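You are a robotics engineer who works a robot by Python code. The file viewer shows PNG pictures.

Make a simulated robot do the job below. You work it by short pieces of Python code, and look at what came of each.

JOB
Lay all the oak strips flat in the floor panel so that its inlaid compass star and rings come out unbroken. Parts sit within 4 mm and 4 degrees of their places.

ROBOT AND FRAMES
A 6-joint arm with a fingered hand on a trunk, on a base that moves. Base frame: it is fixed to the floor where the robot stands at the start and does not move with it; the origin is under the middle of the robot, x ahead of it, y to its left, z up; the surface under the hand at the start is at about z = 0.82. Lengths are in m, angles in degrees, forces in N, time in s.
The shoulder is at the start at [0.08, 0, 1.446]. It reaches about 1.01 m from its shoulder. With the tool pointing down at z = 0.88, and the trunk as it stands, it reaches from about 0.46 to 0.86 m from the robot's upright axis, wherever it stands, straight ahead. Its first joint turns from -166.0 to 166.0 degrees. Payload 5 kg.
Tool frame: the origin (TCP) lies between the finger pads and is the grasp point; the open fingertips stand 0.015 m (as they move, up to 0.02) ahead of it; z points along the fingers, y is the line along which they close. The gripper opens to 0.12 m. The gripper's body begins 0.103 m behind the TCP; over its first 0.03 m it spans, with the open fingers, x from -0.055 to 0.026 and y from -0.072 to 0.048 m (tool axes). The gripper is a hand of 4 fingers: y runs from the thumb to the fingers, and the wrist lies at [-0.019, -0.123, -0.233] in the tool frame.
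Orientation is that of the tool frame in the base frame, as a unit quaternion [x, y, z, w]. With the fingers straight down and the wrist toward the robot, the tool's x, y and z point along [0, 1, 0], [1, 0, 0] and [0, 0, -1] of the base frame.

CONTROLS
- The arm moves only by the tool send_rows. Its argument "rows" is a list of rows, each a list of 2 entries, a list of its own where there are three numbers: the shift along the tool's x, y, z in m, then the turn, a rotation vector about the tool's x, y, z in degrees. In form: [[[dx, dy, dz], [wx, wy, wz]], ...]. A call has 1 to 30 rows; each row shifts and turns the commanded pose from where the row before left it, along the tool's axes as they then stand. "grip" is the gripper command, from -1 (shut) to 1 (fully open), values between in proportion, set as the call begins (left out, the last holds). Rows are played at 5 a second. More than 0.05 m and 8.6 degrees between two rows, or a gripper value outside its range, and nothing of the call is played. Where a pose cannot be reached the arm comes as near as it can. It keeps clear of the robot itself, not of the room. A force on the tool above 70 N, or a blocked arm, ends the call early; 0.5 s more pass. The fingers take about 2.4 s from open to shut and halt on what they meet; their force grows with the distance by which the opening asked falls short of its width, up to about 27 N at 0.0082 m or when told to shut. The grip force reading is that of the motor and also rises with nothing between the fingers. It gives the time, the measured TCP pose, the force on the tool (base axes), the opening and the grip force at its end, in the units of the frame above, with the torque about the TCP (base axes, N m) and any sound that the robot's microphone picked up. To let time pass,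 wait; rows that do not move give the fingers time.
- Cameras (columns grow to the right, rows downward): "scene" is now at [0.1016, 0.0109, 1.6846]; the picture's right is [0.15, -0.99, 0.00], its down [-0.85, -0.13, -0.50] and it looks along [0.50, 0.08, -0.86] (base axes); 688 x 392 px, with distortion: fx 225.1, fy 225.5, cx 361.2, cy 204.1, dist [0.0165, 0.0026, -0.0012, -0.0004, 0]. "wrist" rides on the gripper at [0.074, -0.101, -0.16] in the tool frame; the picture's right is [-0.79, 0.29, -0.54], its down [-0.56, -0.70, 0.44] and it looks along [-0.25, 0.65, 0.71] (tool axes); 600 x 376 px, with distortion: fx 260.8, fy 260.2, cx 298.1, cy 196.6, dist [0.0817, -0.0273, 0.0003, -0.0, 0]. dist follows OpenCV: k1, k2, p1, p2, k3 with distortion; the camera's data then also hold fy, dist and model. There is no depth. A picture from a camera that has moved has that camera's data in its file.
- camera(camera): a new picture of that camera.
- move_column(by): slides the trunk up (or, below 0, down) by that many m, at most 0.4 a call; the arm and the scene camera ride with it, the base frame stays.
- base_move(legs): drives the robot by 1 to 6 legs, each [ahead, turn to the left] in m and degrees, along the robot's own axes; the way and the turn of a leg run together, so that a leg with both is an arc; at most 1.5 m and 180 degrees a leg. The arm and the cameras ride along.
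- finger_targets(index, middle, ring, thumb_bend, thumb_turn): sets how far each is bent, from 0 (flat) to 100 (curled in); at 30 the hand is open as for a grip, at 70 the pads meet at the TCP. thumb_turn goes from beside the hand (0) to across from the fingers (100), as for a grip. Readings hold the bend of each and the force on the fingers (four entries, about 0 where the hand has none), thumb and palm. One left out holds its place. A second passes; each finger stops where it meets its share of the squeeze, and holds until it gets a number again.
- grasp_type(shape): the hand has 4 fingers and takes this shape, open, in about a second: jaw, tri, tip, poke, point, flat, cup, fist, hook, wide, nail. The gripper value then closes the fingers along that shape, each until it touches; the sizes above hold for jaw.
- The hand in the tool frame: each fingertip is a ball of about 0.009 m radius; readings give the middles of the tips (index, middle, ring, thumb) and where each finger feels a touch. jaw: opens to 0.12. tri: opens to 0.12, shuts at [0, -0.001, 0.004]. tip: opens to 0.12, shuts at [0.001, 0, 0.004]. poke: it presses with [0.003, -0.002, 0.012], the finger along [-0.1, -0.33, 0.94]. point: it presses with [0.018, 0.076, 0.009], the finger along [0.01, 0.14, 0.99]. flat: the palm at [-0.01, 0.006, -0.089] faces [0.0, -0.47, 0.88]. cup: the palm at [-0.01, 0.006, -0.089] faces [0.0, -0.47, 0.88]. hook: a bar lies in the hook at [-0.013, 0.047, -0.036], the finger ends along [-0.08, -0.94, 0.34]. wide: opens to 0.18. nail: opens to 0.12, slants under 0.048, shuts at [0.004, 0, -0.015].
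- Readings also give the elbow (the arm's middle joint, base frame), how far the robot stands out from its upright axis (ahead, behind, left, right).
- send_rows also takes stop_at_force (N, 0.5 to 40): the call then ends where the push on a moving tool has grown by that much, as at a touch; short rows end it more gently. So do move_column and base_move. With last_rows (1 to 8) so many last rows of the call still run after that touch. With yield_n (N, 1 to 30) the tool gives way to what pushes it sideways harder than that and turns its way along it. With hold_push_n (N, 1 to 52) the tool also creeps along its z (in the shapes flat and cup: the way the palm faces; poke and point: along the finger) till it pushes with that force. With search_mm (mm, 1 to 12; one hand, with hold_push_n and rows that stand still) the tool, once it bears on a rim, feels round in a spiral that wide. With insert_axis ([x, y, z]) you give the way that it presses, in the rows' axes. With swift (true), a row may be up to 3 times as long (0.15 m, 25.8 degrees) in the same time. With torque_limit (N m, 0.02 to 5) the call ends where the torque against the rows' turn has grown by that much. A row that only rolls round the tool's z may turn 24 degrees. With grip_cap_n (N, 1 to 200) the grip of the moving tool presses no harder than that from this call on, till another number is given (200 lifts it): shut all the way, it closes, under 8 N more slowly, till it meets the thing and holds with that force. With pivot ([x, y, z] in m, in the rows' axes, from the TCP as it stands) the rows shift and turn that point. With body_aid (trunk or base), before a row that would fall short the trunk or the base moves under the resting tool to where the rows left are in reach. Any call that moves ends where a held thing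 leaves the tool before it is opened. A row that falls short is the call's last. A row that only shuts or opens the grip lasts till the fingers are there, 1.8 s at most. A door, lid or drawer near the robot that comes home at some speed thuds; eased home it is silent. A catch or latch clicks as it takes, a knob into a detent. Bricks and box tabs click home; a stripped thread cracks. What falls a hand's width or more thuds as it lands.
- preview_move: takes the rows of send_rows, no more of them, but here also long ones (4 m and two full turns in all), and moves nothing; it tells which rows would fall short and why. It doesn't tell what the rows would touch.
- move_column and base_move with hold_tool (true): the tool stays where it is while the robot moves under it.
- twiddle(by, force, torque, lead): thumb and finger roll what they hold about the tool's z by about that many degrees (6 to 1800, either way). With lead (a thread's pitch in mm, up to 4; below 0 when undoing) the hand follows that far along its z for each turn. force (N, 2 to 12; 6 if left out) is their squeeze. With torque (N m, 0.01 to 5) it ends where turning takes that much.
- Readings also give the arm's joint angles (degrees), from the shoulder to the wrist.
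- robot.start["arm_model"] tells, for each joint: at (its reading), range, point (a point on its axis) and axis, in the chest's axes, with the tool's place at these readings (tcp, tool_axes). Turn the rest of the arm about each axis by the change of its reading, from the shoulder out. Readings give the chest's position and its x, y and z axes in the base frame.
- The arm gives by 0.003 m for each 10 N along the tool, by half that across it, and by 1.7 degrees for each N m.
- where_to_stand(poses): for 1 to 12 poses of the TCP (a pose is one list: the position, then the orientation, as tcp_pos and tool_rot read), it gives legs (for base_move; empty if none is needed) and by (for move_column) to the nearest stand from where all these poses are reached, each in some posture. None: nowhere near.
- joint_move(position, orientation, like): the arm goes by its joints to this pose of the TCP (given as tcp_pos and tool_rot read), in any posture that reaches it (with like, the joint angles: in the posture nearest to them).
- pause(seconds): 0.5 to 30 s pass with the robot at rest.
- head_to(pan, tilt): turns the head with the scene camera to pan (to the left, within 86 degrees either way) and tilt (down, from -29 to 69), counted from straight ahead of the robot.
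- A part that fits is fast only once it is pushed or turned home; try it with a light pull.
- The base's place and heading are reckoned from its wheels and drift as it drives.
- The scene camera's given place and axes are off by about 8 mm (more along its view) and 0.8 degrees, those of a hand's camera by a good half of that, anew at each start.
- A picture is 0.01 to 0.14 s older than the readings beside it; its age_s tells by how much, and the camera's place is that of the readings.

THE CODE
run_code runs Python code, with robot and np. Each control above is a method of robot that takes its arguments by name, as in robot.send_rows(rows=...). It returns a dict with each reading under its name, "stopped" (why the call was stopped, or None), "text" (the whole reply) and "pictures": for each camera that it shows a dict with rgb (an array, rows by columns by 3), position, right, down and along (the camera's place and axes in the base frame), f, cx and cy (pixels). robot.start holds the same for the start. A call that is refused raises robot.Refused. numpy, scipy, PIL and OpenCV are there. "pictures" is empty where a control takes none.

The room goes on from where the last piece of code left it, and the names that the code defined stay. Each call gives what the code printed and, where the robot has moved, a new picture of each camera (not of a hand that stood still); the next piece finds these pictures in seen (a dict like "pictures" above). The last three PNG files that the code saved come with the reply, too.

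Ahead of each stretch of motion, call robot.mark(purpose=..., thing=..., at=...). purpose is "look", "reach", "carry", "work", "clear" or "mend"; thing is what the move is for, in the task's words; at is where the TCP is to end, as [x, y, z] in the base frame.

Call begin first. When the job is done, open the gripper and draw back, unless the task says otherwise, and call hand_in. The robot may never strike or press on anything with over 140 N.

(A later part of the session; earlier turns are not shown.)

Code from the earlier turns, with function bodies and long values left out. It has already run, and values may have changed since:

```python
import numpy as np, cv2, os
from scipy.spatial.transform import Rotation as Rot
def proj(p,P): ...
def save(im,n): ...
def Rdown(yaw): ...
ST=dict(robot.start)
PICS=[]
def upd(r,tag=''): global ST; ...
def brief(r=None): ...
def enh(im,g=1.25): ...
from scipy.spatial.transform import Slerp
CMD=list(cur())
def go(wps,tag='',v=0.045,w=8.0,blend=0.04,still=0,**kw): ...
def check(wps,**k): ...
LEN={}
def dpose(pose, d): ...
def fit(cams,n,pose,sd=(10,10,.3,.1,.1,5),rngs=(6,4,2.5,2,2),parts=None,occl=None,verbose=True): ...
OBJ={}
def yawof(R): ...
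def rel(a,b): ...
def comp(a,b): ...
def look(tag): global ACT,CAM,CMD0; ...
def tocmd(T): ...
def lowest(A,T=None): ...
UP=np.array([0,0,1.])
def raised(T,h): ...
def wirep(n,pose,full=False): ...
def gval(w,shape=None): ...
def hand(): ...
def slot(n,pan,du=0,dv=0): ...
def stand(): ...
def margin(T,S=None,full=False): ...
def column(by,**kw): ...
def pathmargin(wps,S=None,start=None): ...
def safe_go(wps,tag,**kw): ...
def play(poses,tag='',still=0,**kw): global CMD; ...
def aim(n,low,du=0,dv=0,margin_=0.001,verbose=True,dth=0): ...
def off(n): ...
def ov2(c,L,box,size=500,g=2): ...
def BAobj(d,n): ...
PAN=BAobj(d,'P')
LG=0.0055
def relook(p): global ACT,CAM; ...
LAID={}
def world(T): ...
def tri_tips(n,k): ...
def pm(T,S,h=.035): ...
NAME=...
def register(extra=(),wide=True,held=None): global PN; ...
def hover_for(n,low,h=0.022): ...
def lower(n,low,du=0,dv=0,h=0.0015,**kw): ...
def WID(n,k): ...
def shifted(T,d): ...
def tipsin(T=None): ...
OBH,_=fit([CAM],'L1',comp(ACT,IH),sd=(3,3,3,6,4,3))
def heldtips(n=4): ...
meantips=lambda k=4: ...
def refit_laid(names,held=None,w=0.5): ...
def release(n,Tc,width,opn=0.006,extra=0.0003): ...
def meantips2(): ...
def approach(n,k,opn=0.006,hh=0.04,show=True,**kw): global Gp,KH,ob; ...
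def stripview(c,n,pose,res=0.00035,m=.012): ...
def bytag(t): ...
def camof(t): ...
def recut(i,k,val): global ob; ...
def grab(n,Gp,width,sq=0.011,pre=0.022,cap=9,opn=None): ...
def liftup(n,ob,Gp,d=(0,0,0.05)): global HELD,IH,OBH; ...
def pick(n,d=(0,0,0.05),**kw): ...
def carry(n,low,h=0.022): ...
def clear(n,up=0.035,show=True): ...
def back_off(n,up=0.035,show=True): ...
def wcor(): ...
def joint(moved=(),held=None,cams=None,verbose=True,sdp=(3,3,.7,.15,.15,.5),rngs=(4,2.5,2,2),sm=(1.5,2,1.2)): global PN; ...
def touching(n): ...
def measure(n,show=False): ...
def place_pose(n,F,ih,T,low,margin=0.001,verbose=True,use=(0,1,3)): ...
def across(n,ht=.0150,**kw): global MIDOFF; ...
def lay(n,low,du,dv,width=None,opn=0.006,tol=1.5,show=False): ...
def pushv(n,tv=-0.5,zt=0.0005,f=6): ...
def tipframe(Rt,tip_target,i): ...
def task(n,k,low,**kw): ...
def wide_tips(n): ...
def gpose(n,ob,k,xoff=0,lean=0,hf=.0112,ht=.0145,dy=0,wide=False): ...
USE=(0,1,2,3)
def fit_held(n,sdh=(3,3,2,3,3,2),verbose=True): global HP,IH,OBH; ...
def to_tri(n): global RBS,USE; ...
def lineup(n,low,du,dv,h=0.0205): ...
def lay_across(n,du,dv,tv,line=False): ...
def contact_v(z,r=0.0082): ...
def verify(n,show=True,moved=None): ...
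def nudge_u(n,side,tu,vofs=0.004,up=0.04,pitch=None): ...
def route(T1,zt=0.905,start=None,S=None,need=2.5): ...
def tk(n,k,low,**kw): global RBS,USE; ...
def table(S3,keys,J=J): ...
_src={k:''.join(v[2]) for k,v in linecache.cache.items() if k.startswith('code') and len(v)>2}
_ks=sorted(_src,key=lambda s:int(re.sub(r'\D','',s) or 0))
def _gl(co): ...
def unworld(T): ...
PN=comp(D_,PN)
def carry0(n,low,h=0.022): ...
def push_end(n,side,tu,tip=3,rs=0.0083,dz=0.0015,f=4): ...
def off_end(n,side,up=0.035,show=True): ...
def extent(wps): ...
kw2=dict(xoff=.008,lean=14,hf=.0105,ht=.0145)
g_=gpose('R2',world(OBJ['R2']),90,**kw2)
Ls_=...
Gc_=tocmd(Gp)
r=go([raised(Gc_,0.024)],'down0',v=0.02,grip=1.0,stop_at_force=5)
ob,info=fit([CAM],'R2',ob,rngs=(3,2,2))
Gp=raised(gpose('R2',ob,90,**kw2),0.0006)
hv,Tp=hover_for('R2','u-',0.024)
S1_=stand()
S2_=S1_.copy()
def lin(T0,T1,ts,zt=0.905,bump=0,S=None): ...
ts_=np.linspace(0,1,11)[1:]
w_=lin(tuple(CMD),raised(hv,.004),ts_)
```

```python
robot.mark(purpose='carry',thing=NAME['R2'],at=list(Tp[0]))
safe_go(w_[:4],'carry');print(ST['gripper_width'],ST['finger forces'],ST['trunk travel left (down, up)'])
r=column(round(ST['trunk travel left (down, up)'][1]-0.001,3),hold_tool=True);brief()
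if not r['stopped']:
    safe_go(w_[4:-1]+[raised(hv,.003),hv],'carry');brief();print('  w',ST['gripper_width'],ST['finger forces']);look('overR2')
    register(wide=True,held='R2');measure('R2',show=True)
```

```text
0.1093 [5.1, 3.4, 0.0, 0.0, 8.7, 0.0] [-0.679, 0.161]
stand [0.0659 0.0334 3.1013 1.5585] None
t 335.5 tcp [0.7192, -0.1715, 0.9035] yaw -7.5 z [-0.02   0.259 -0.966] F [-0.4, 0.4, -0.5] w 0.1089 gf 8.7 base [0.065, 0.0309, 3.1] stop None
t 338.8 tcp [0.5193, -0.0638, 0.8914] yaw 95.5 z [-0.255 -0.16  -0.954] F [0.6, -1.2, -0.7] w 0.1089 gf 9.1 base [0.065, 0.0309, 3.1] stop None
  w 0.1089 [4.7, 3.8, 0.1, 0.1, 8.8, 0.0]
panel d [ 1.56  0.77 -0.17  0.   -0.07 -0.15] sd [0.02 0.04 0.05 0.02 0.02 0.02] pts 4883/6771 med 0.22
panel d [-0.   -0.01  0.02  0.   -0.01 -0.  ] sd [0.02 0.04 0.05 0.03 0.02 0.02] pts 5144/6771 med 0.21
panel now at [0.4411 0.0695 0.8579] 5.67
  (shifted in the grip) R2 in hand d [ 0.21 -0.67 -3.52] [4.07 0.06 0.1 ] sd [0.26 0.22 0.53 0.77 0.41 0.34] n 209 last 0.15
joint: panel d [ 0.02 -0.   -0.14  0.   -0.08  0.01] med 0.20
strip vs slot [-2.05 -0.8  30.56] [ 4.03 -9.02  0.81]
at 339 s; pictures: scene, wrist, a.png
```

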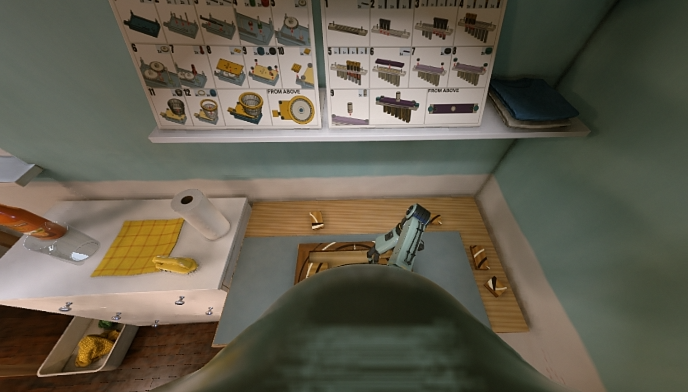

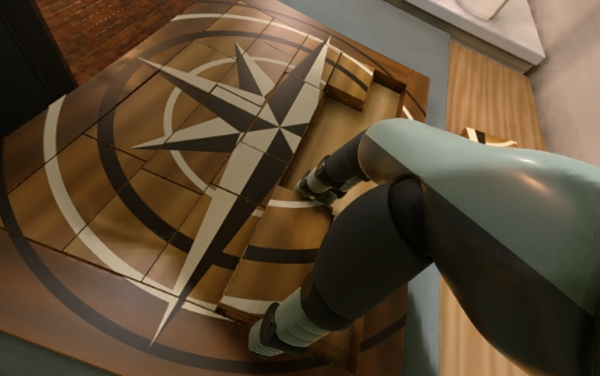

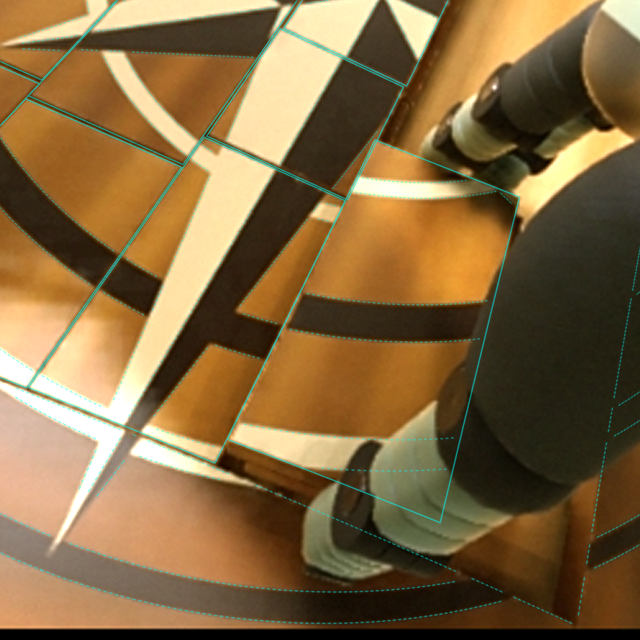

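```python
hand();look('overR2b');HP=[]
for _i in range(3): fit_held('R2',sdh=(3,3,5,6,4,3))
print('tips in strip',tipsin(heldtips())[list(USE)].tolist())
joint((),held='R2');e_=rel(slot('R2',PN),OBH);print('strip vs slot',np.round(e_[0]*1e3,2),np.round(np.degrees(Rot.from_matrix(e_[1]).as_rotvec()),2))
Tc=aim('R2','u-',0.4,-0.3);print(margin(Tc,None,True),margin(raised(Tc,.02),None,True))
save(np.hstack(ov2(CAM,wirep('R2',OBH),(275,265,85),size=600,g=2)),'a.png')
```

```text
w 0.1089 gf 9.1 ff [4.7, 3.8, 0.1, 0.1, 8.8, 0.0] bend [33.0, 34.0, 100.0, 35.0, 98.0] 
  tips [[0.0116, 0.0634, 0.007], [-0.0112, 0.0632, 0.0049], [-0.0326, -0.0052, -0.0787], [-0.0004, -0.0634, 0.0029]] 
  touch [[0.01, 0.0554, 0.0056], [-0.0108, 0.0569, 0.0053], None, [0.0002, -0.0559, 0.0009]] F [0.6, -1.2, -0.7]
R2 in hand d [-0.08 -0.   -0.14] [ 0.65  0.31 -0.28] sd [0.27 0.23 0.59 0.93 0.46 0.39] n 208 last 0.14
R2 in hand d [-0. -0. -0.] [ 0.01  0.01 -0.  ] sd [0.27 0.23 0.59 0.93 0.47 0.39] n 208 last 0.14
R2 in hand d [-0. -0. -0.] [ 0.01  0.   -0.  ] sd [0.27 0.23 0.59 0.93 0.47 0.39] n 208 last 0.14
tips in strip [[-63.4, -2.7, 1.7], [-62.7, 18.5, -5.0], [63.5, 8.1, -1.1]]
joint: panel d [ 0.01 -0.   -0.14  0.   -0.08  0.01] med 0.20
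strip vs slot [-2.11 -0.81 30.41] [ 4.71 -8.69  0.59]
tilt 7.1, edge 0.2 mm up tips [[-63.4, -2.9, 1.4], [-62.5, 18.6, -5.2], [63.5, 8.1, -0.9]]
  to go (u,v,w) [ -0.14   0.51 -23.49] [-4.66  1.6  -0.88]
(np.float64(7.4), 'pitch') (np.float64(3.6), 'pitch')
at 339 s; pictures: a.png
```

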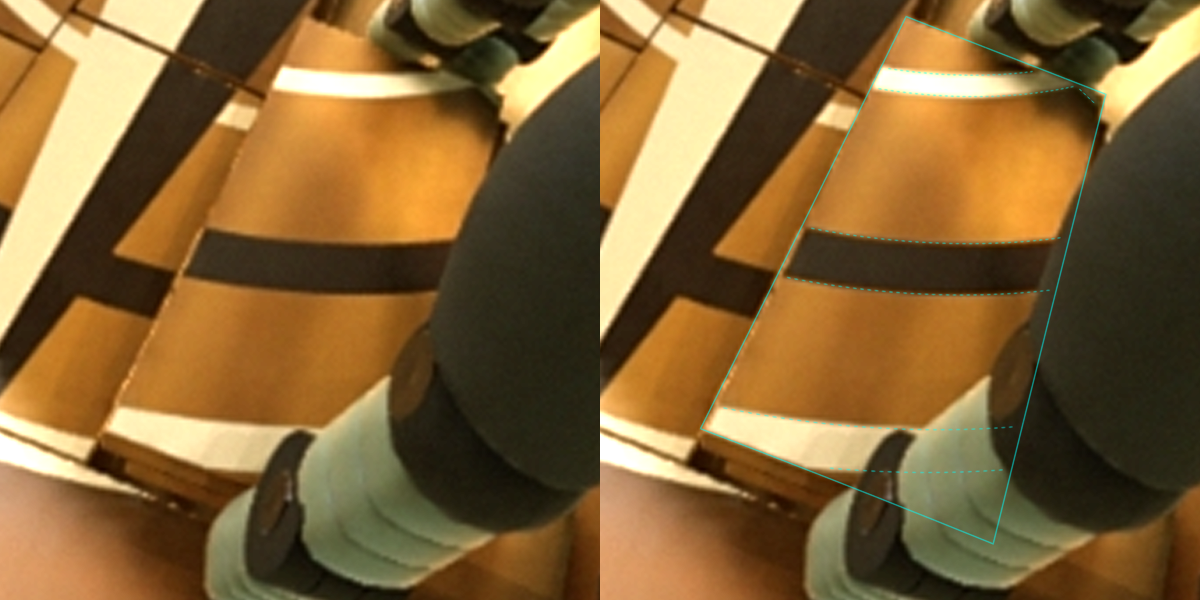

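```python
lineup('R2','u-',0.2,-0.1)
Tc=lower('R2','u-',0.2,-0.1,show=True);hand()
```

```text
tilt 7.1, edge 0.2 mm up tips [[-63.4, -2.9, 1.4], [-62.5, 18.6, -5.2], [63.5, 8.1, -0.9]]
  to go (u,v,w) [ -0.34   0.71 -23.49] [-4.66  1.6  -0.88]
  (shifted in the grip) R2 in hand d [0.52 0.35 0.53] [ 1.26 -0.77  0.45] sd [0.26 0.23 0.54 0.79 0.41 0.37] n 204 last 0.15
joint: panel d [-0.54 -1.32  0.75 -0.03  0.11  0.1 ] med 0.19
strip vs slot [-1.38  0.27 28.62] [ 1.08 -7.8   0.61]
tilt 7.8, edge 0.2 mm up tips [[-63.5, -3.7, 2.0], [-63.0, 18.4, -4.9], [63.0, 7.2, -2.4]]
  to go (u,v,w) [ -1.38  -0.37 -21.06] [-1.04  0.   -0.68]
t 341.1 tcp [0.5202, -0.0627, 0.8694] yaw 94.5 z [-0.355 -0.128 -0.926] F [-0.5, -0.7, 0.3] w 0.1085 gf 8.9 base [0.065, 0.0309, 3.1] stop None
R2 in hand d [-0.03 -0.06 -0.25] [ 0.06 -0.05 -0.05] sd [0.24 0.19 0.5  0.67 0.35 0.31] n 386 last 0.21
joint: panel d [ 0.08  0.8   0.79 -0.03  0.1   0.04] med 0.20
strip vs slot [-3.36  0.38  8.88] [ 0.13 -7.83 -0.36]
tilt 7.8, edge 0.2 mm up tips [[-62.5, -3.8, 2.8], [-62.5, 18.6, -4.8], [63.0, 7.3, -2.2]]
  to go (u,v,w) [ 0.6  -0.48 -1.32] [-0.16  0.03  0.35]
  w 0.1085 gf 8.9 ff [4.9, 4.0, 0.0, 0.0, 9.2, 0.1] bend [33.0, 34.0, 100.0, 35.0, 98.0] 
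  tips [[0.0112, 0.0617, 0.0066], [-0.012, 0.0618, 0.0052], [-0.0326, -0.0052, -0.0787], [-0.0004, -0.0634, 0.0029]] 
  touch [[0.0097, 0.0554, 0.0075], [-0.0131, 0.055, 0.0051], None, [-0.0013, -0.056, 0.0014]] F [-0.5, -0.7, 0.3]
at 341 s; pictures: scene, wrist, a.png
```

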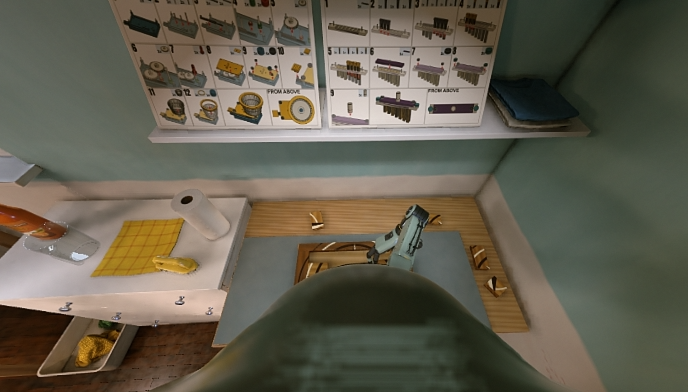

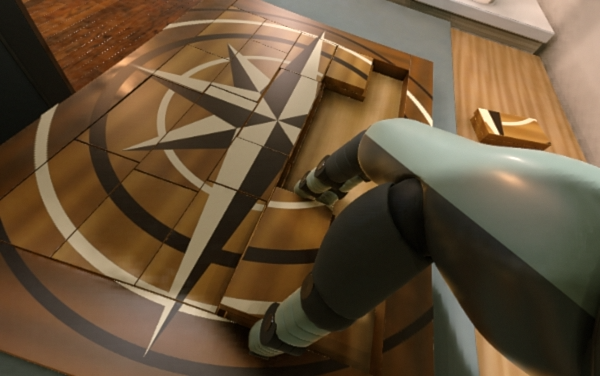

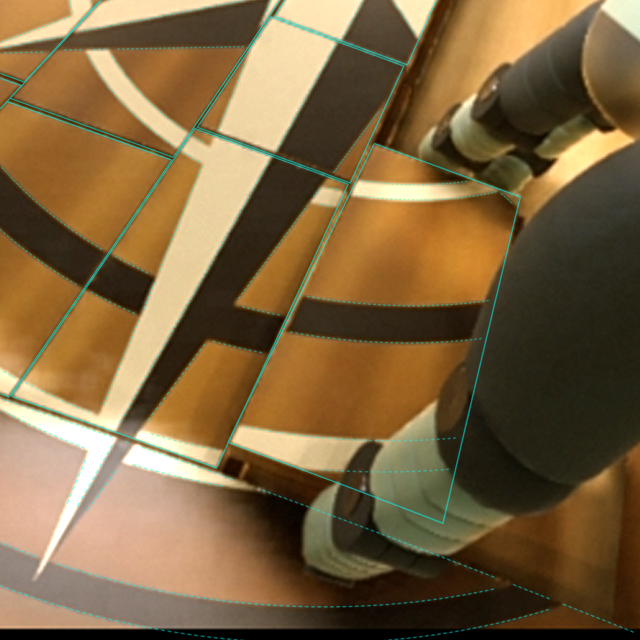

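```python
release('R2',Tc,LEN['R2'],opn=0.009);verify('R2',show=True,moved=['R2'])
```

```text
> open mean force: [-0.09, -0.35, 3.28]
  w 0.1123 [0.1, 2.8, 0.0, 0.0, 0.1, 0.0] [None, [-0.0166, 0.0709, 0.0154], None, None]
   R2 0.3 0.4 0.1
   flatness: w -1.4(1.0) roll -0.1(1.0) pitch 0.7(0.7) med 0.10 n 217/246
at 348 s; pictures: scene, wrist, a.png
```

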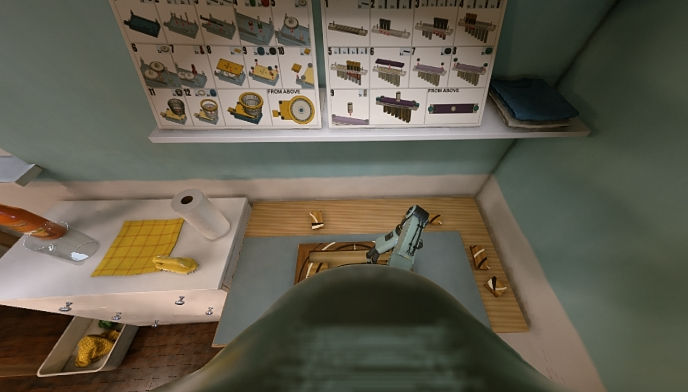

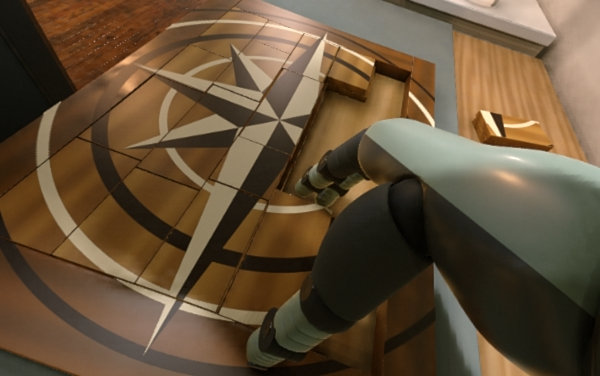

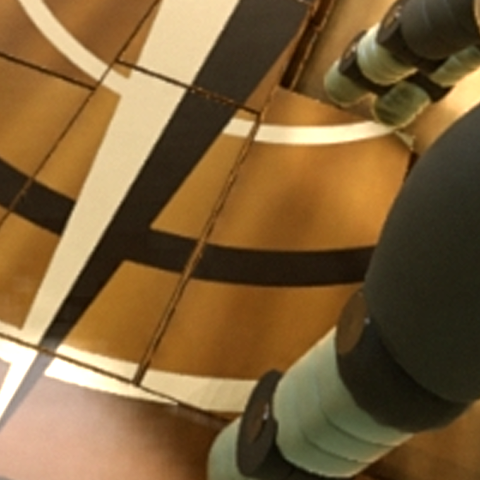

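```python
off_end('R2',-1,up=0.030,show=False)
print([(i,p['tag']) for i,p in enumerate(PICS) if p['cam']=='wrist'][:40])
for _k in _ks:
    if 'wide=True' in _src[_k] and 'grasp_type' in _src[_k]: print(_k,'\n',_src[_k][:1500])
```

```text
R5 0.6 0.4 0.0 | L1 -0.1 0.5 -0.3 | L3 0.1 -0.0 0.1 | L6 -0.4 -0.1 -0.3 | L7 -0.1 -0.4 -0.2 | L2 -0.2 -1.0 -0.1 | R2 0.3 0.3 0.1
   flatness: w -1.4(1.3) roll -0.2(1.1) pitch 0.7(0.9) med 0.09 n 232/250
[(1, 'start'), (3, 'back'), (6, 'survey0'), (8, 'survey1'), (10, 'survey2'), (11, 'survey3'), (13, 'hoverR6'), (15, 'hoverR6'), (16, 'touchR6'), (17, 'liftR6'), (18, 'overR6'), (19, 'nearR6'), (20, 'setR6'), (21, 'laidR6'), (22, 'hoverR1'), (24, 'liftR1'), (25, 'overR1'), (26, 'nearR1'), (27, 'laidR1'), (28, 'hoverR5'), (29, 'liftR5'), (30, 'backR5'), (32, 'overR5'), (33, 'nearR5'), (34, 'laidR5'), (35, 'hoverL1'), (36, 'stopL1'), (37, 'stopL1b'), (38, 'closedL1'), (39, 'liftL1'), (40, 'tightL1'), (41, 'overL1'), (42, 'nearL1'), (43, 'openL1'), (44, 'laidL1'), (45, 'hoverL3'), (46, 'liftL3'), (47, 'overL3'), (48, 'nearL3'), (49, 'openL3')]
code80 
 
at 350 s; pictures: scene, wrist
```

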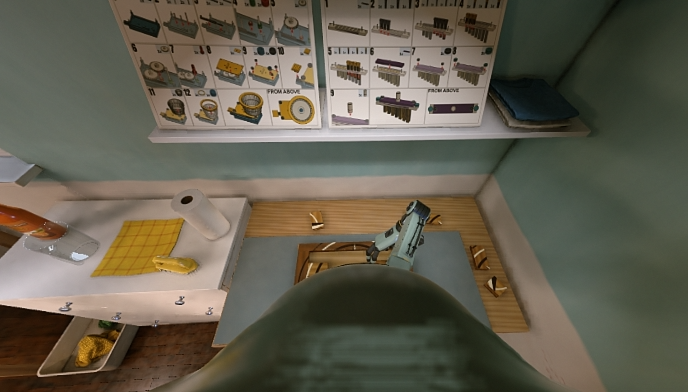

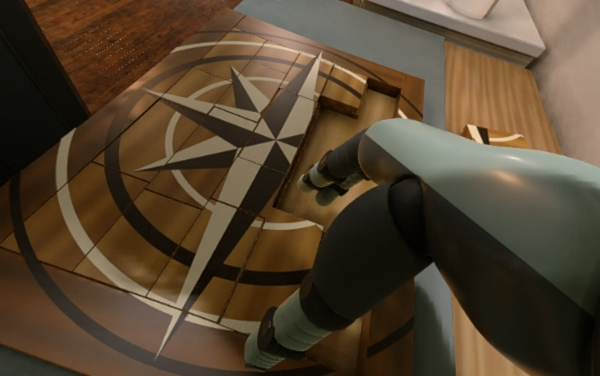

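```python
def topdown(c,pan,u0,u1,v0,v1,w,res=0.0004,g=2):
    U_,V_=np.meshgrid(np.arange(u0,u1,res),np.arange(v1,v0,-res));P=pan[0]+np.stack([U_,V_,np.full_like(U_,w)],-1)@pan[1].T
    uv=proj(c,P.reshape(-1,3)).reshape(*U_.shape,2).astype(np.float32);im=enh(cv2.remap(c['rgb'],uv[...,0],uv[...,1],cv2.INTER_CUBIC),g).copy()
    for u in np.arange(np.ceil(u0/.02)*.02,u1,.02):
        x=int((u-u0)/res);cv2.line(im,(x,0),(x,8),(0,255,255),1);cv2.putText(im,'%d'%round(u*1e3),(x-12,20),0,.35,(0,255,255),1)
    for v in np.arange(np.ceil(v0/.02)*.02,v1,.02):
        y=int((v1-v)/res);cv2.line(im,(0,y),(8,y),(0,255,255),1);cv2.putText(im,'%d'%round(v*1e3),(10,y+4),0,.35,(0,255,255),1)
    return im
ims=[]
for t_ in('survey0','survey1','survey2','survey3','overR5','laidR5','start','back'):
    c_=camof(t_);uv_=proj(c_,(PAN[0]+PAN[1]@np.array([.26,-.17,-.02]))[None])[0];print(t_,np.round(uv_),np.round((c_['position']-PAN[0])@PAN[1],3))
for t_ in('start','back','survey1','survey2'):
    ims.append(topdown(camof(t_),PAN,.19,.37,-.23,-.05,-.015))
save(np.vstack([np.hstack(ims[:2]),np.hstack(ims[2:])]),'a.png')
print(_src['code81'][:900]);print(_src['code82'][:900])
```

```text
survey0 [355. 469.] [0.052 0.072 0.323]
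survey1 [ 74. 266.] [ 0.334 -0.232  0.323]
survey2 [ 95. 597.] [ 0.112 -0.155  0.313]
survey3 [-10000. -10000.] [-0.161 -0.158  0.322]
overR5 [104. 370.] [ 0.226 -0.18   0.204]
laidR5 [109. 365.] [ 0.227 -0.178  0.219]
start [-10000. -10000.] [-0.127  0.171  0.395]
back [-10000. -10000.] [-0.132  0.134  0.395]

if pick('L6',sq=0.009,cap=12,pre=0.03): carry('L6',None,0.016)


LAID['L3']=dpose(LAID['L3'],[1.0,0,0,0,0,0]);joint(('L3',),held='L6')
L=np.vstack([wirep('L6',OBH,True)[:24],wirep('L3',comp(PN,LAID['L3']),True)[:24],wirep('L4',comp(PN,LAID['L4']),True)[:24],framewire(PN,LG,TH,TH/2)])
save(tile(ov2(CAM,L,(300,185,45),size=420,g=2.5)+ov2(CAM,L,(240,335,45),size=420,g=2.5),4),'a.png')
at 350 s; pictures: a.png
```

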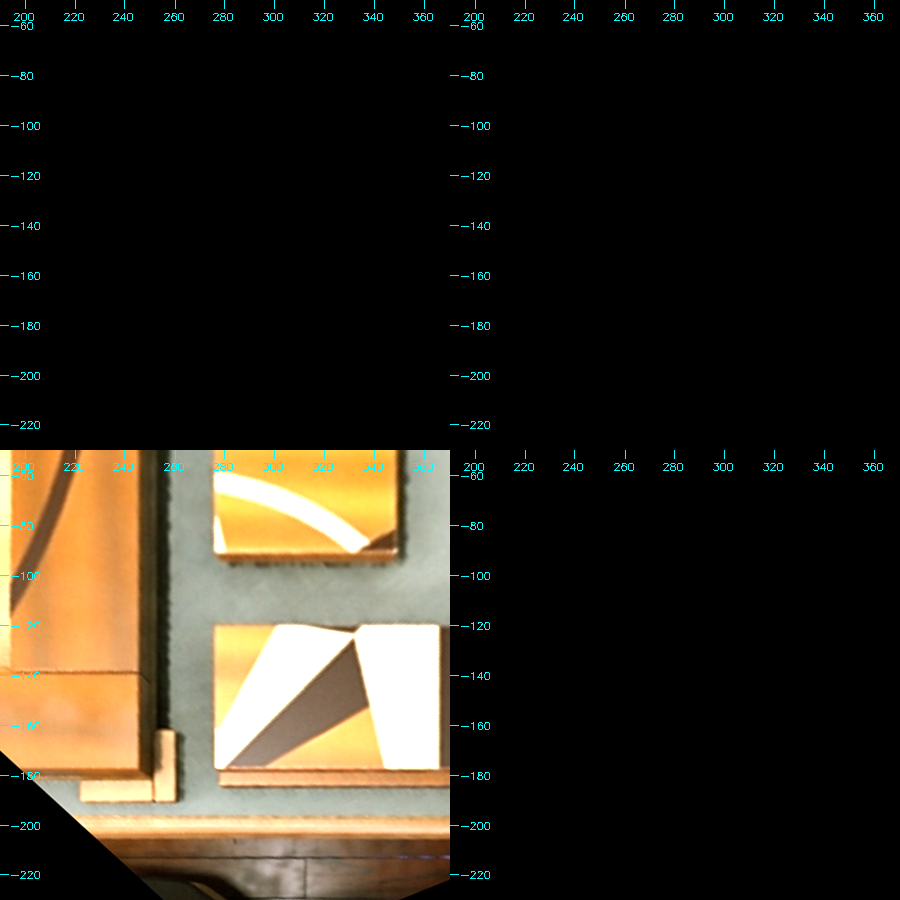

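```python
kwW=dict(xoff=-0.012,lean=3.5,hf=.0135,ht=.0145,wide=True)
g_=gpose('R10',world(OBJ['R10']),90,**kwW)
w_=route(raised(g_,.048));print(pathmargin(w_),check(w_),margin(g_,None,True));extent(w_)
print(np.round([(T[0]-PN[0])@PN[1] for T in w_],3)[:,2],[round(yawof(T[1])) for T in w_]);print((lowest(ACT)-PN[0])@PN[1])
if pathmargin(w_)[0][0]>1.5:
    robot.mark(purpose='reach',thing=NAME['R10'],at=list(g_[0]))
    upd(robot.grasp_type(shape='wide'),'shape');USE=(0,1,2,3);RBS=np.array([.0100,.0102,.0100,.0108]);MIDOFF=0
    approach('R10',90,opn=0.006,hh=0.048,**kwW)
    print(np.round((lowest(Gp)-PN[0])@PN[1]*1e3,1),np.round((ob[0]-PN[0])@PN[1]*1e3,1))
```

```text
((np.float64(2.0), 'pitch'), 0, 24) every row is in reach (np.float64(4.7), 'body')
hand max u 0.433 v 0.181 min w 0.010 | camera max u 0.243 v 0.042 | wrist max u 0.329 v 0.154 | rows 24
[0.044 0.048 0.048 0.048 0.048 0.048 0.043 0.036] [72, 50, 27, 5, -17, -40, -62, -84]
[[0.0732 0.0535 0.0322]
 [0.0702 0.0759 0.0229]
 [0.1407 0.1211 0.0923]
 [0.2085 0.0639 0.0446]]
t 358.8 tcp [0.3371, -0.2908, 0.8966] yaw -84.0 z [ 0.067 -0.012 -0.998] F [0.4, -0.5, 0.6] w 0.1414 gf 0.1 base [0.065, 0.0309, 3.1] stop None
R10 d [-0.45 -1.33  0.12  0.    0.02  0.12] sd [0.15 0.12 0.26 0.1  0.09 0.15] pts 277/289 med 0.12
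margin (np.float64(4.8), 'body') tips vs strip [[-80.0, -19.3, -0.2], [-81.4, 3.0, -0.8], [81.4, -11.1, -1.1]]
[[ 426.3 -129.8   -8.4]
 [ 427.7 -152.1   -9. ]
 [ 428.1 -172.    -7.2]
 [ 264.9 -138.1   -9.3]] [ 346.4 -149.2   -8.2]
at 359 s; pictures: scene, wrist, a.png
```

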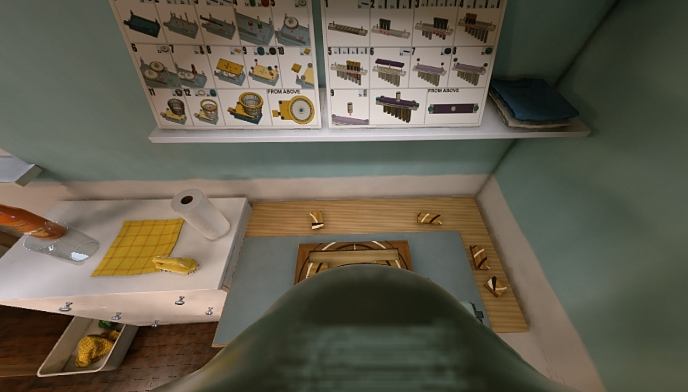

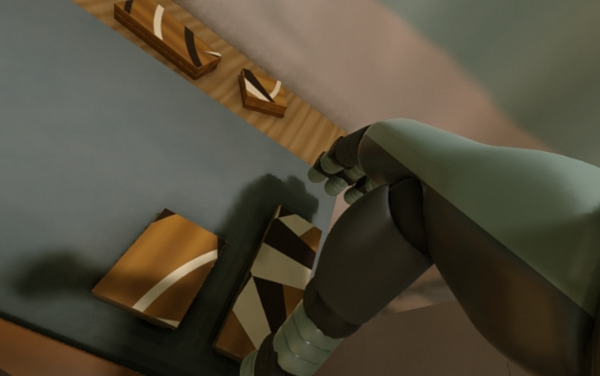

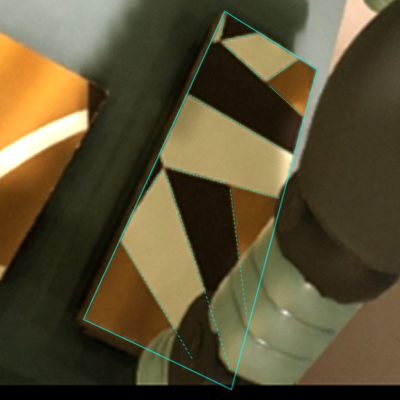

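```python
for m_ in('R9','R7','R8'):
    f_,i_=fit([CAM],m_,world(OBJ[m_]),rngs=(6,4,3,2,2))
    if i_ and i_['n']>0.6*i_['tot']: OBJ[m_]=unworld(f_)
ok_=pick('R10',d=(0,0,0.058),sq=0.009,cap=12,pre=0.034)
if ok_:
    hv,Tp=hover_for('R10',None,0.016);w_=route(raised(hv,.008),zt=max(0.905,hv[0][2]+.008))+[hv];print(pathmargin(w_));extent(w_);print(np.round([(T[0]-PN[0])@PN[1] for T in w_],3))
```

```text
R9 d [ 0.32  1.11 -0.01  0.    0.01  0.21] sd [0.15 0.08 0.26 0.1  0.1  0.18] pts 233/242 med 0.12
R7 d [ 1.31 -0.25 -0.03 -0.01  0.01  0.3 ] sd [0.4  0.54 0.29 0.1  0.1  0.34] pts 339/369 med 0.13
R8 d [ 1.57 -1.38 -0.   -0.   -0.   -0.31] sd [0.36 0.55 0.3  0.1  0.1  0.89] pts 212/262 med 0.13
  > close mean force: [-0.06, 0.03, 0.9]
  closed w 0.1354 [6.8, 2.9, 2.9, 0.0, 13.2, 0.0] [[0.0076, 0.0688, -0.0042], [-0.0134, 0.0695, -0.0008], [-0.0348, 0.0688, -0.0041], [0.0014, -0.0675, -0.0059]]
  lifted w 0.1355 [7.9, 4.0, 3.6, 0.0, 15.5, 0.0] [[0.0082, 0.0696, -0.0036], [-0.0139, 0.0691, -0.0006], [-0.0351, 0.0696, -0.0041], [0.0015, -0.0685, -0.0047]]
R10 in hand d [-0.5  -0.5   0.87] [ 0.21  0.02 -0.43] sd [0.28 0.21 0.43 0.7  0.31 0.23] n 144 last 0.11
  moved in the grip [-0.5 -0.5  0.9] [ 0.2  0.  -0.4] tips [[-75.3, -19.5, -1.6], [-75.6, 2.6, -4.6], [-76.2, 23.4, -2.9], [76.2, -11.7, -4.3]]
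tilt 0.0, edge 16.1 mm up tips [[-75.3, -19.5, -1.6], [-75.6, 2.6, -4.6], [-76.2, 23.4, -2.9], [76.2, -11.7, -4.3]]
((np.float64(3.4), 'body'), 0, 24)
hand max u 0.431 v 0.116 min w 0.012 | camera max u 0.233 v -0.017 | wrist max u 0.258 v 0.081 | rows 24
[[ 0.303 -0.115  0.045]
 [ 0.263 -0.092  0.048]
 [ 0.222 -0.069  0.048]
 [ 0.182 -0.046  0.048]
 [ 0.141 -0.023  0.048]
 [ 0.101 -0.     0.048]
 [ 0.06   0.023  0.043]
 [ 0.02   0.046  0.036]
 [ 0.02   0.046  0.028]]
at 363 s; pictures: scene, wrist
```

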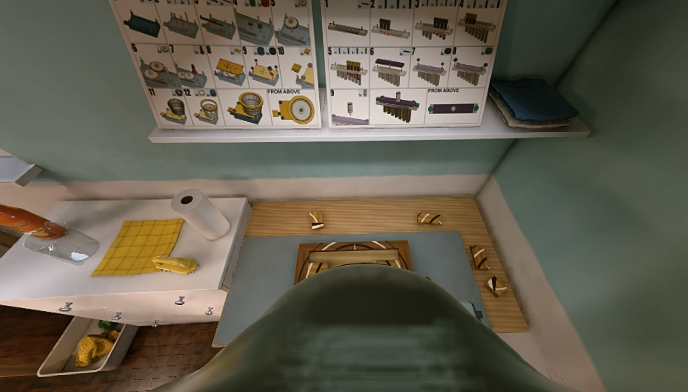

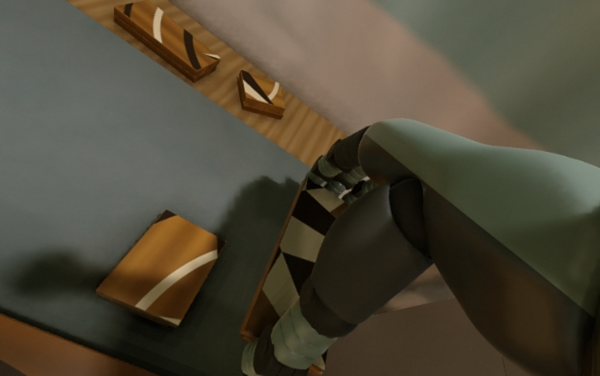

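```python
carry('R10',None,0.016)
joint(('R2','C','L7'),held='R10');measure('R10',show=True)
```

```text
tilt 0.0, edge 16.1 mm up tips [[-75.3, -19.5, -1.6], [-75.6, 2.6, -4.6], [-76.2, 23.4, -2.9], [76.2, -11.7, -4.3]]
t 368.5 tcp [0.4866, 0.0534, 0.888] yaw 96.4 z [-0.068  0.004 -0.998] F [0.8, 0.2, -1.9] w 0.1351 gf 12.5 base [0.065, 0.0309, 3.1] stop None
  w 0.1351 [7.5, 3.7, 3.0, 0.0, 14.4, 0.0]
  (shifted in the grip) R10 in hand d [-0.52  0.41 -0.91] [1.48 0.09 0.26] sd [0.26 0.2  0.41 0.65 0.3  0.22] n 164 last 0.12
joint: panel d [ 1.08  0.35  0.38  0.06 -0.03 -0.05] med 0.18
strip vs slot [ 1.22 -0.72 33.39] [ 1.21 -0.09  0.55]
joint: panel d [-0.02  0.01  0.39  0.06 -0.03 -0.  ] med 0.17
   R2  u  0.45 v  0.12 th  0.05  sd [0.45 0.84 0.99] n 17 med 0.10
   C   u -0.07 v  0.84 th  0.03  sd [0.12 0.09 0.1 ] n 446 med 0.13
   L7  u -0.47 v -0.34 th -0.23  sd [0.2  0.09 0.21] n 202 med 0.14
R10 in hand d [0.   0.   0.02] [ 0.11 -0.   -0.02] sd [0.26 0.2  0.41 0.65 0.3  0.22] n 166 last 0.13
joint: panel d [-0.02  0.    0.38  0.06 -0.04  0.  ] med 0.17
strip vs slot [ 1.26 -0.73 33.4 ] [ 1.32 -0.09  0.52]
at 368 s; pictures: scene, wrist, a.png
```

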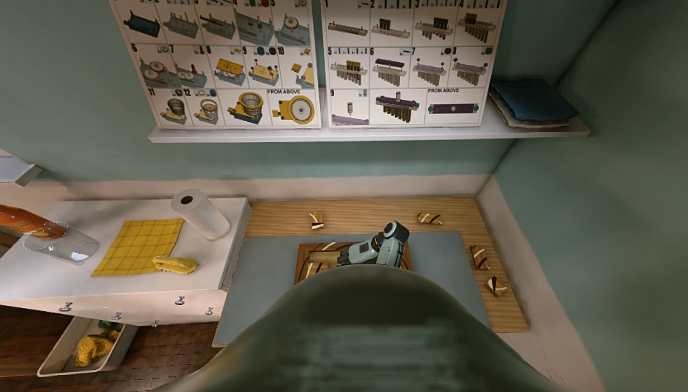

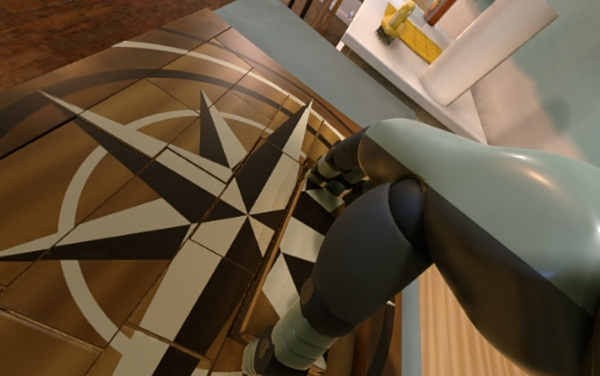

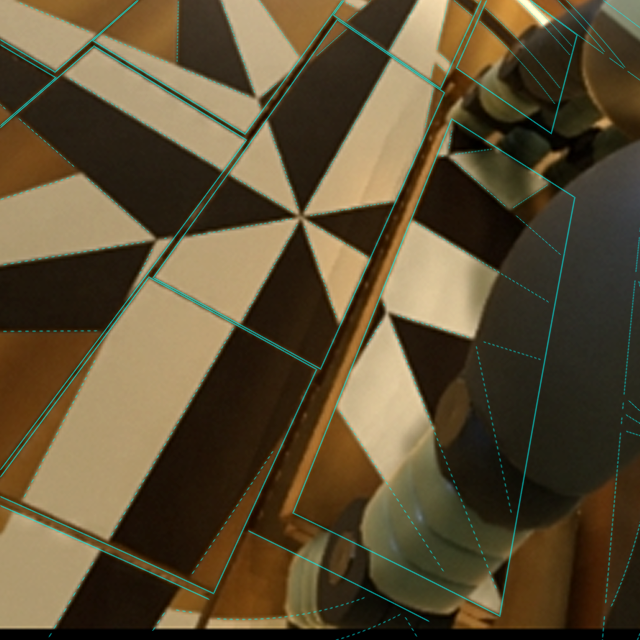

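```python
Tc=lower('R10',None,0.0,1.3,h=0.001,show=True);hand()
```

```text
tilt 0.0, edge 15.0 mm up tips [[-75.0, -19.8, -0.4], [-75.2, 2.4, -3.8], [-75.6, 23.2, -2.6], [76.3, -12.2, -3.0]]
  to go (u,v,w) [ -1.26   2.03 -18.43] [-1.32  0.09 -0.52]
t 370.1 tcp [0.4889, 0.0554, 0.8715] yaw 95.7 z [-0.084  0.004 -0.996] F [-1.0, 0.5, 1.1] w 0.1359 gf 12.0 base [0.065, 0.0309, 3.1] stop None
  (shifted in the grip) R10 in hand d [ 0.41 -0.42  1.51] [ 1.74 -0.82  0.06] sd [0.27 0.18 0.41 0.66 0.29 0.2 ] n 167 last 0.13
joint: panel d [-1.12  0.24 -0.1   0.01  0.03  0.01] med 0.17
strip vs slot [ 1.21  1.04 17.41] [ 2.2  -0.97 -0.12]
tilt 0.0, edge 16.5 mm up tips [[-75.7, -19.8, -0.6], [-76.0, 2.7, -4.0], [-76.1, 23.5, -3.4], [75.7, -11.0, -4.7]]
  to go (u,v,w) [-1.21  0.26 -0.89] [-2.2   0.97  0.12]
  w 0.1359 gf 12.0 ff [7.8, 4.3, 2.9, 0.0, 14.8, 0.0] bend [27.0, 27.0, 27.0, 17.0, 98.0] 
  tips [[0.0085, 0.0763, -0.0005], [-0.0143, 0.0765, 0.0001], [-0.0348, 0.0767, -0.003], [-0.0004, -0.0754, -0.0023]] 
  touch [[0.0079, 0.0685, -0.0028], [-0.0137, 0.069, 0.0004], [-0.0343, 0.0686, -0.0055], [0.0, -0.0679, -0.0039]] F [-1.0, 0.5, 1.1]
at 370 s; pictures: scene, wrist, a.png
```

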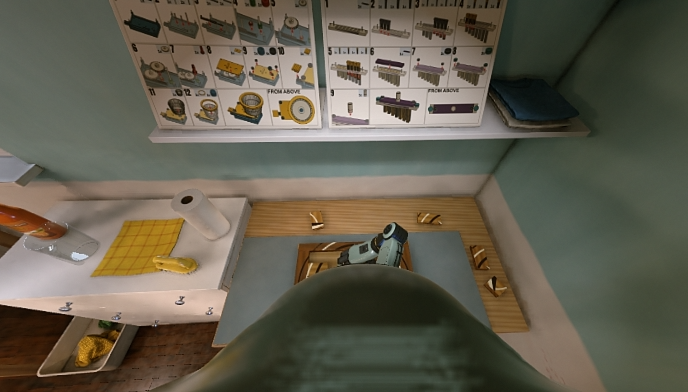

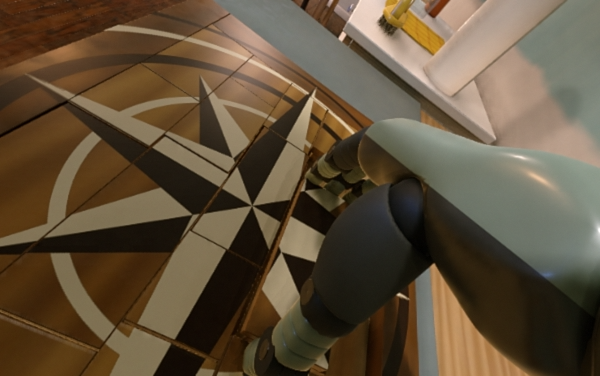

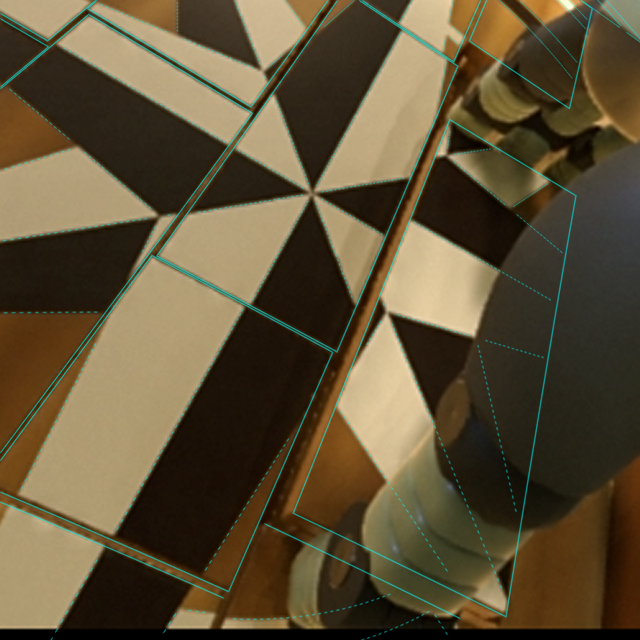

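```python
Tc=aim('R10',None,-0.3,1.3)
Tc=(Tc[0],Slerp([0,1],Rot.from_matrix([CMD[1],Tc[1]]))(0.75).as_matrix())
r=play([raised(Tc,0.0010),raised(Tc,0.0002),raised(Tc,-0.001)],'set',stop_at_force=3,still=2);brief();look('setR10');measure('R10',show=True);hand()
```

```text
tilt 0.0, edge 16.5 mm up tips [[-75.7, -19.8, -0.6], [-76.0, 2.7, -4.0], [-76.1, 23.5, -3.4], [75.7, -11.0, -4.7]]
  to go (u,v,w) [-1.51  0.26 -0.89] [-2.2   0.97  0.12]
  > set stopped in row 4: the force on the tool changed by as much as was asked; the commanded pose now lies on the row's line, as far along as the tool got
t 371.5 tcp [0.4883, 0.0557, 0.8704] yaw 95.7 z [-0.114  0.01  -0.993] F [0.3, 0.2, -0.6] w 0.1355 gf 12.3 base [0.065, 0.0309, 3.1] stop stopped in row 4: the force on the tool changed by as much as was asked; the commanded pose now lies on the row's line, as far along as the tool got
  (shifted in the grip) R10 in hand d [ 0.14  0.45 -1.13] [-1.53  0.67  0.03] sd [0.27 0.19 0.41 0.65 0.3  0.2 ] n 170 last 0.13
joint: panel d [ 0.52 -0.75 -0.09  0.04  0.02  0.08] med 0.18
strip vs slot [ 0.02  1.8  14.93] [-1.03  0.23 -0.09]
  w 0.1355 gf 12.3 ff [7.8, 3.7, 2.5, 0.0, 15.1, 0.0] bend [28.0, 27.0, 27.0, 17.0, 98.0] 
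  tips [[0.0085, 0.0763, -0.0005], [-0.0143, 0.0765, 0.0001], [-0.0348, 0.0767, -0.003], [0.0001, -0.0756, -0.0019]] 
  touch [[0.0079, 0.0694, -0.004], [-0.0141, 0.0694, 0.0003], [-0.0352, 0.0696, -0.0052], [0.0, -0.0692, -0.0042]] F [0.3, 0.2, -0.6]
at 371 s; pictures: scene, wrist, a.png
```

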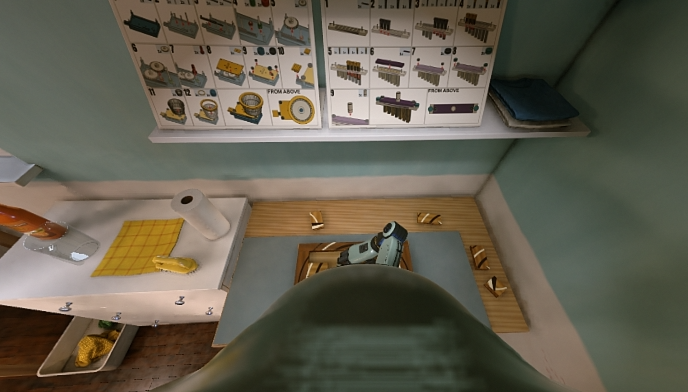

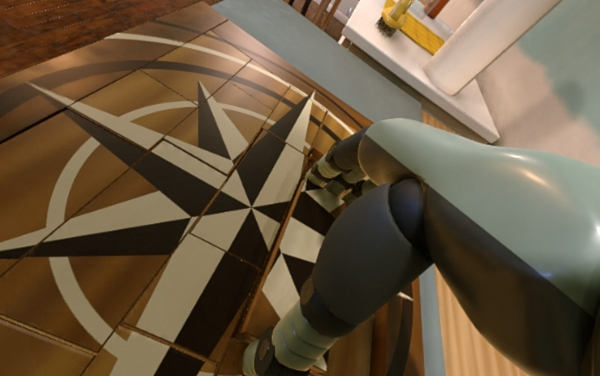

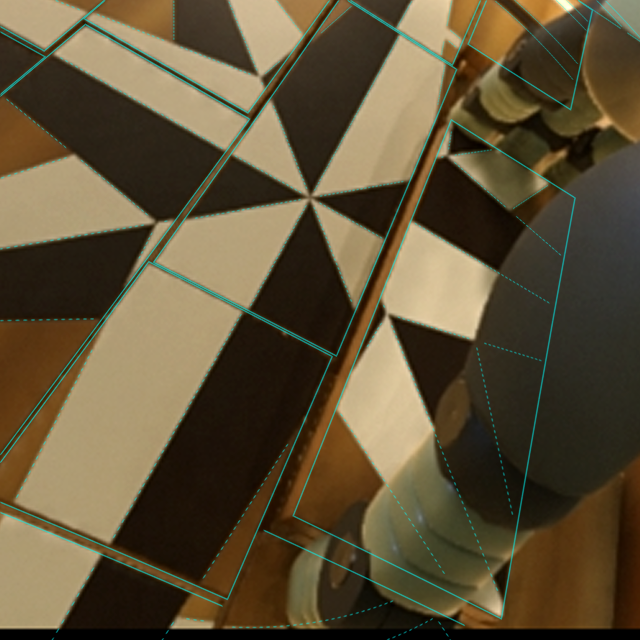

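```python
robot.mark(purpose='clear',thing=NAME['R10'],at=list(CMD[0]+UP*0.035))
play([],'open',still=1,grip=gval(LEN['R10']+0.006));print('  w',ST['gripper_width'],ST['finger forces'],ST.get('touch'));look('openR10')
verify('R10',show=True,moved=['R10']);print(np.round((lowest(ACT)-PN[0])@PN[1]*1e3,1))
```

```text
> open mean force: [0.21, 0.33, -0.21]
  w 0.142 [0.0, 0.1, 0.1, 0.1, 0.0, 0.1] None
   R10 -4.4 2.5 -0.8
   flatness: w 4.1(1.3) roll -9.7(0.8) pitch 0.7(0.6) med 0.15 n 202/244
[[-60.4  39.4  17. ]
 [-60.4  61.7  14.1]
 [-62.1  83.3  15.5]
 [101.   47.2  13.2]]
at 373 s; pictures: scene, wrist, a.png
```

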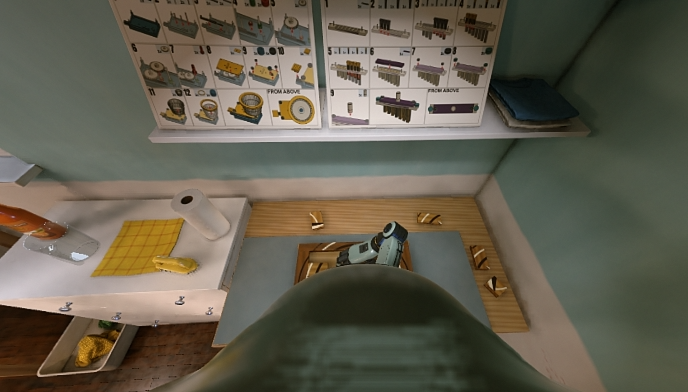

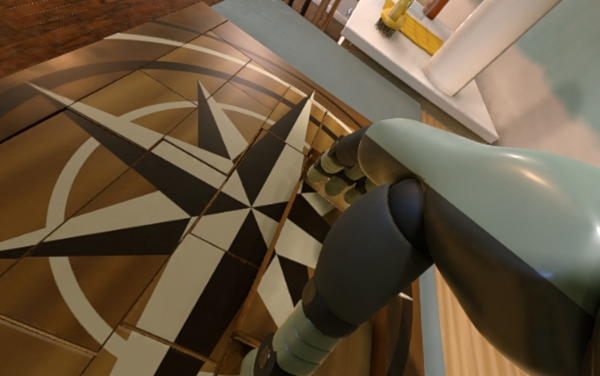

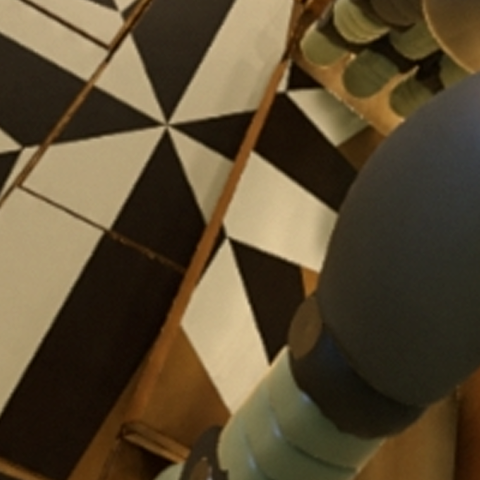

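```python
del LAID['R10'];joint((),verbose=True)
f6=slot('R10',PN,0,1.5);f6=dpose(f6,[0,0,4.5,-9,0,0])
for _i in range(3): f6,i6=fit([CAM],'R10',f6,sd=(3,3,3,3,3,2),rngs=(3,2,2),verbose=_i==2)
e_=rel(slot('R10',PN),f6);print(np.round(e_[0]*1e3,2),np.round(np.degrees(Rot.from_matrix(e_[1]).as_rotvec()),2))
L_=LEN['R10']/2
for nm,q in dict(top_near=(-.028,0),overhang_bot=(-.028,-.009),body_bot_near=(-.028+LG,-.018),ledge_bot_far=(.028+LG,-.018)).items():
    print(nm,[np.round((f6[0]+f6[1]@np.array([s_*L_,*q])-PN[0])@PN[1]*1e3,1).tolist() for s_ in(-1,1)])
for m_ in('C','L7','R2'): print(m_,np.round(off(m_),2))
L=np.vstack([wirep('R10',f6,True)]+[wirep(m_,comp(PN,LAID[m_]),True)[:24] for m_ in('C','L7','R2')])
save(np.hstack(ov2(CAM,L,(280,260,110),size=700,g=2.3)),'a.png')
```

```text
joint: panel d [-0.01  0.    0.63 -0.    0.01  0.  ] med 0.19
R10 d [ 0.06 -0.05  0.09 -0.01 -0.04 -0.01] sd [0.79 0.56 1.13 0.77 0.53 0.24] pts 200/243 med 0.16
[-0.09 -0.32  5.83] [-10.25   0.09  -0.23]
top_near [[-49.7, 29.4, 10.9], [87.4, 28.8, 10.7]]
overhang_bot [[-49.7, 27.8, 2.0], [87.4, 27.2, 1.9]]
body_bot_near [[-49.7, 31.6, -7.8], [87.4, 31.0, -8.0]]
ledge_bot_far [[-49.5, 86.7, -17.8], [87.6, 86.2, -17.9]]
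C [-0.02  0.85  0.02]
L7 [-0.47 -0.36 -0.23]
R2 [0.45 0.12 0.05]
at 373 s; pictures: a.png
```

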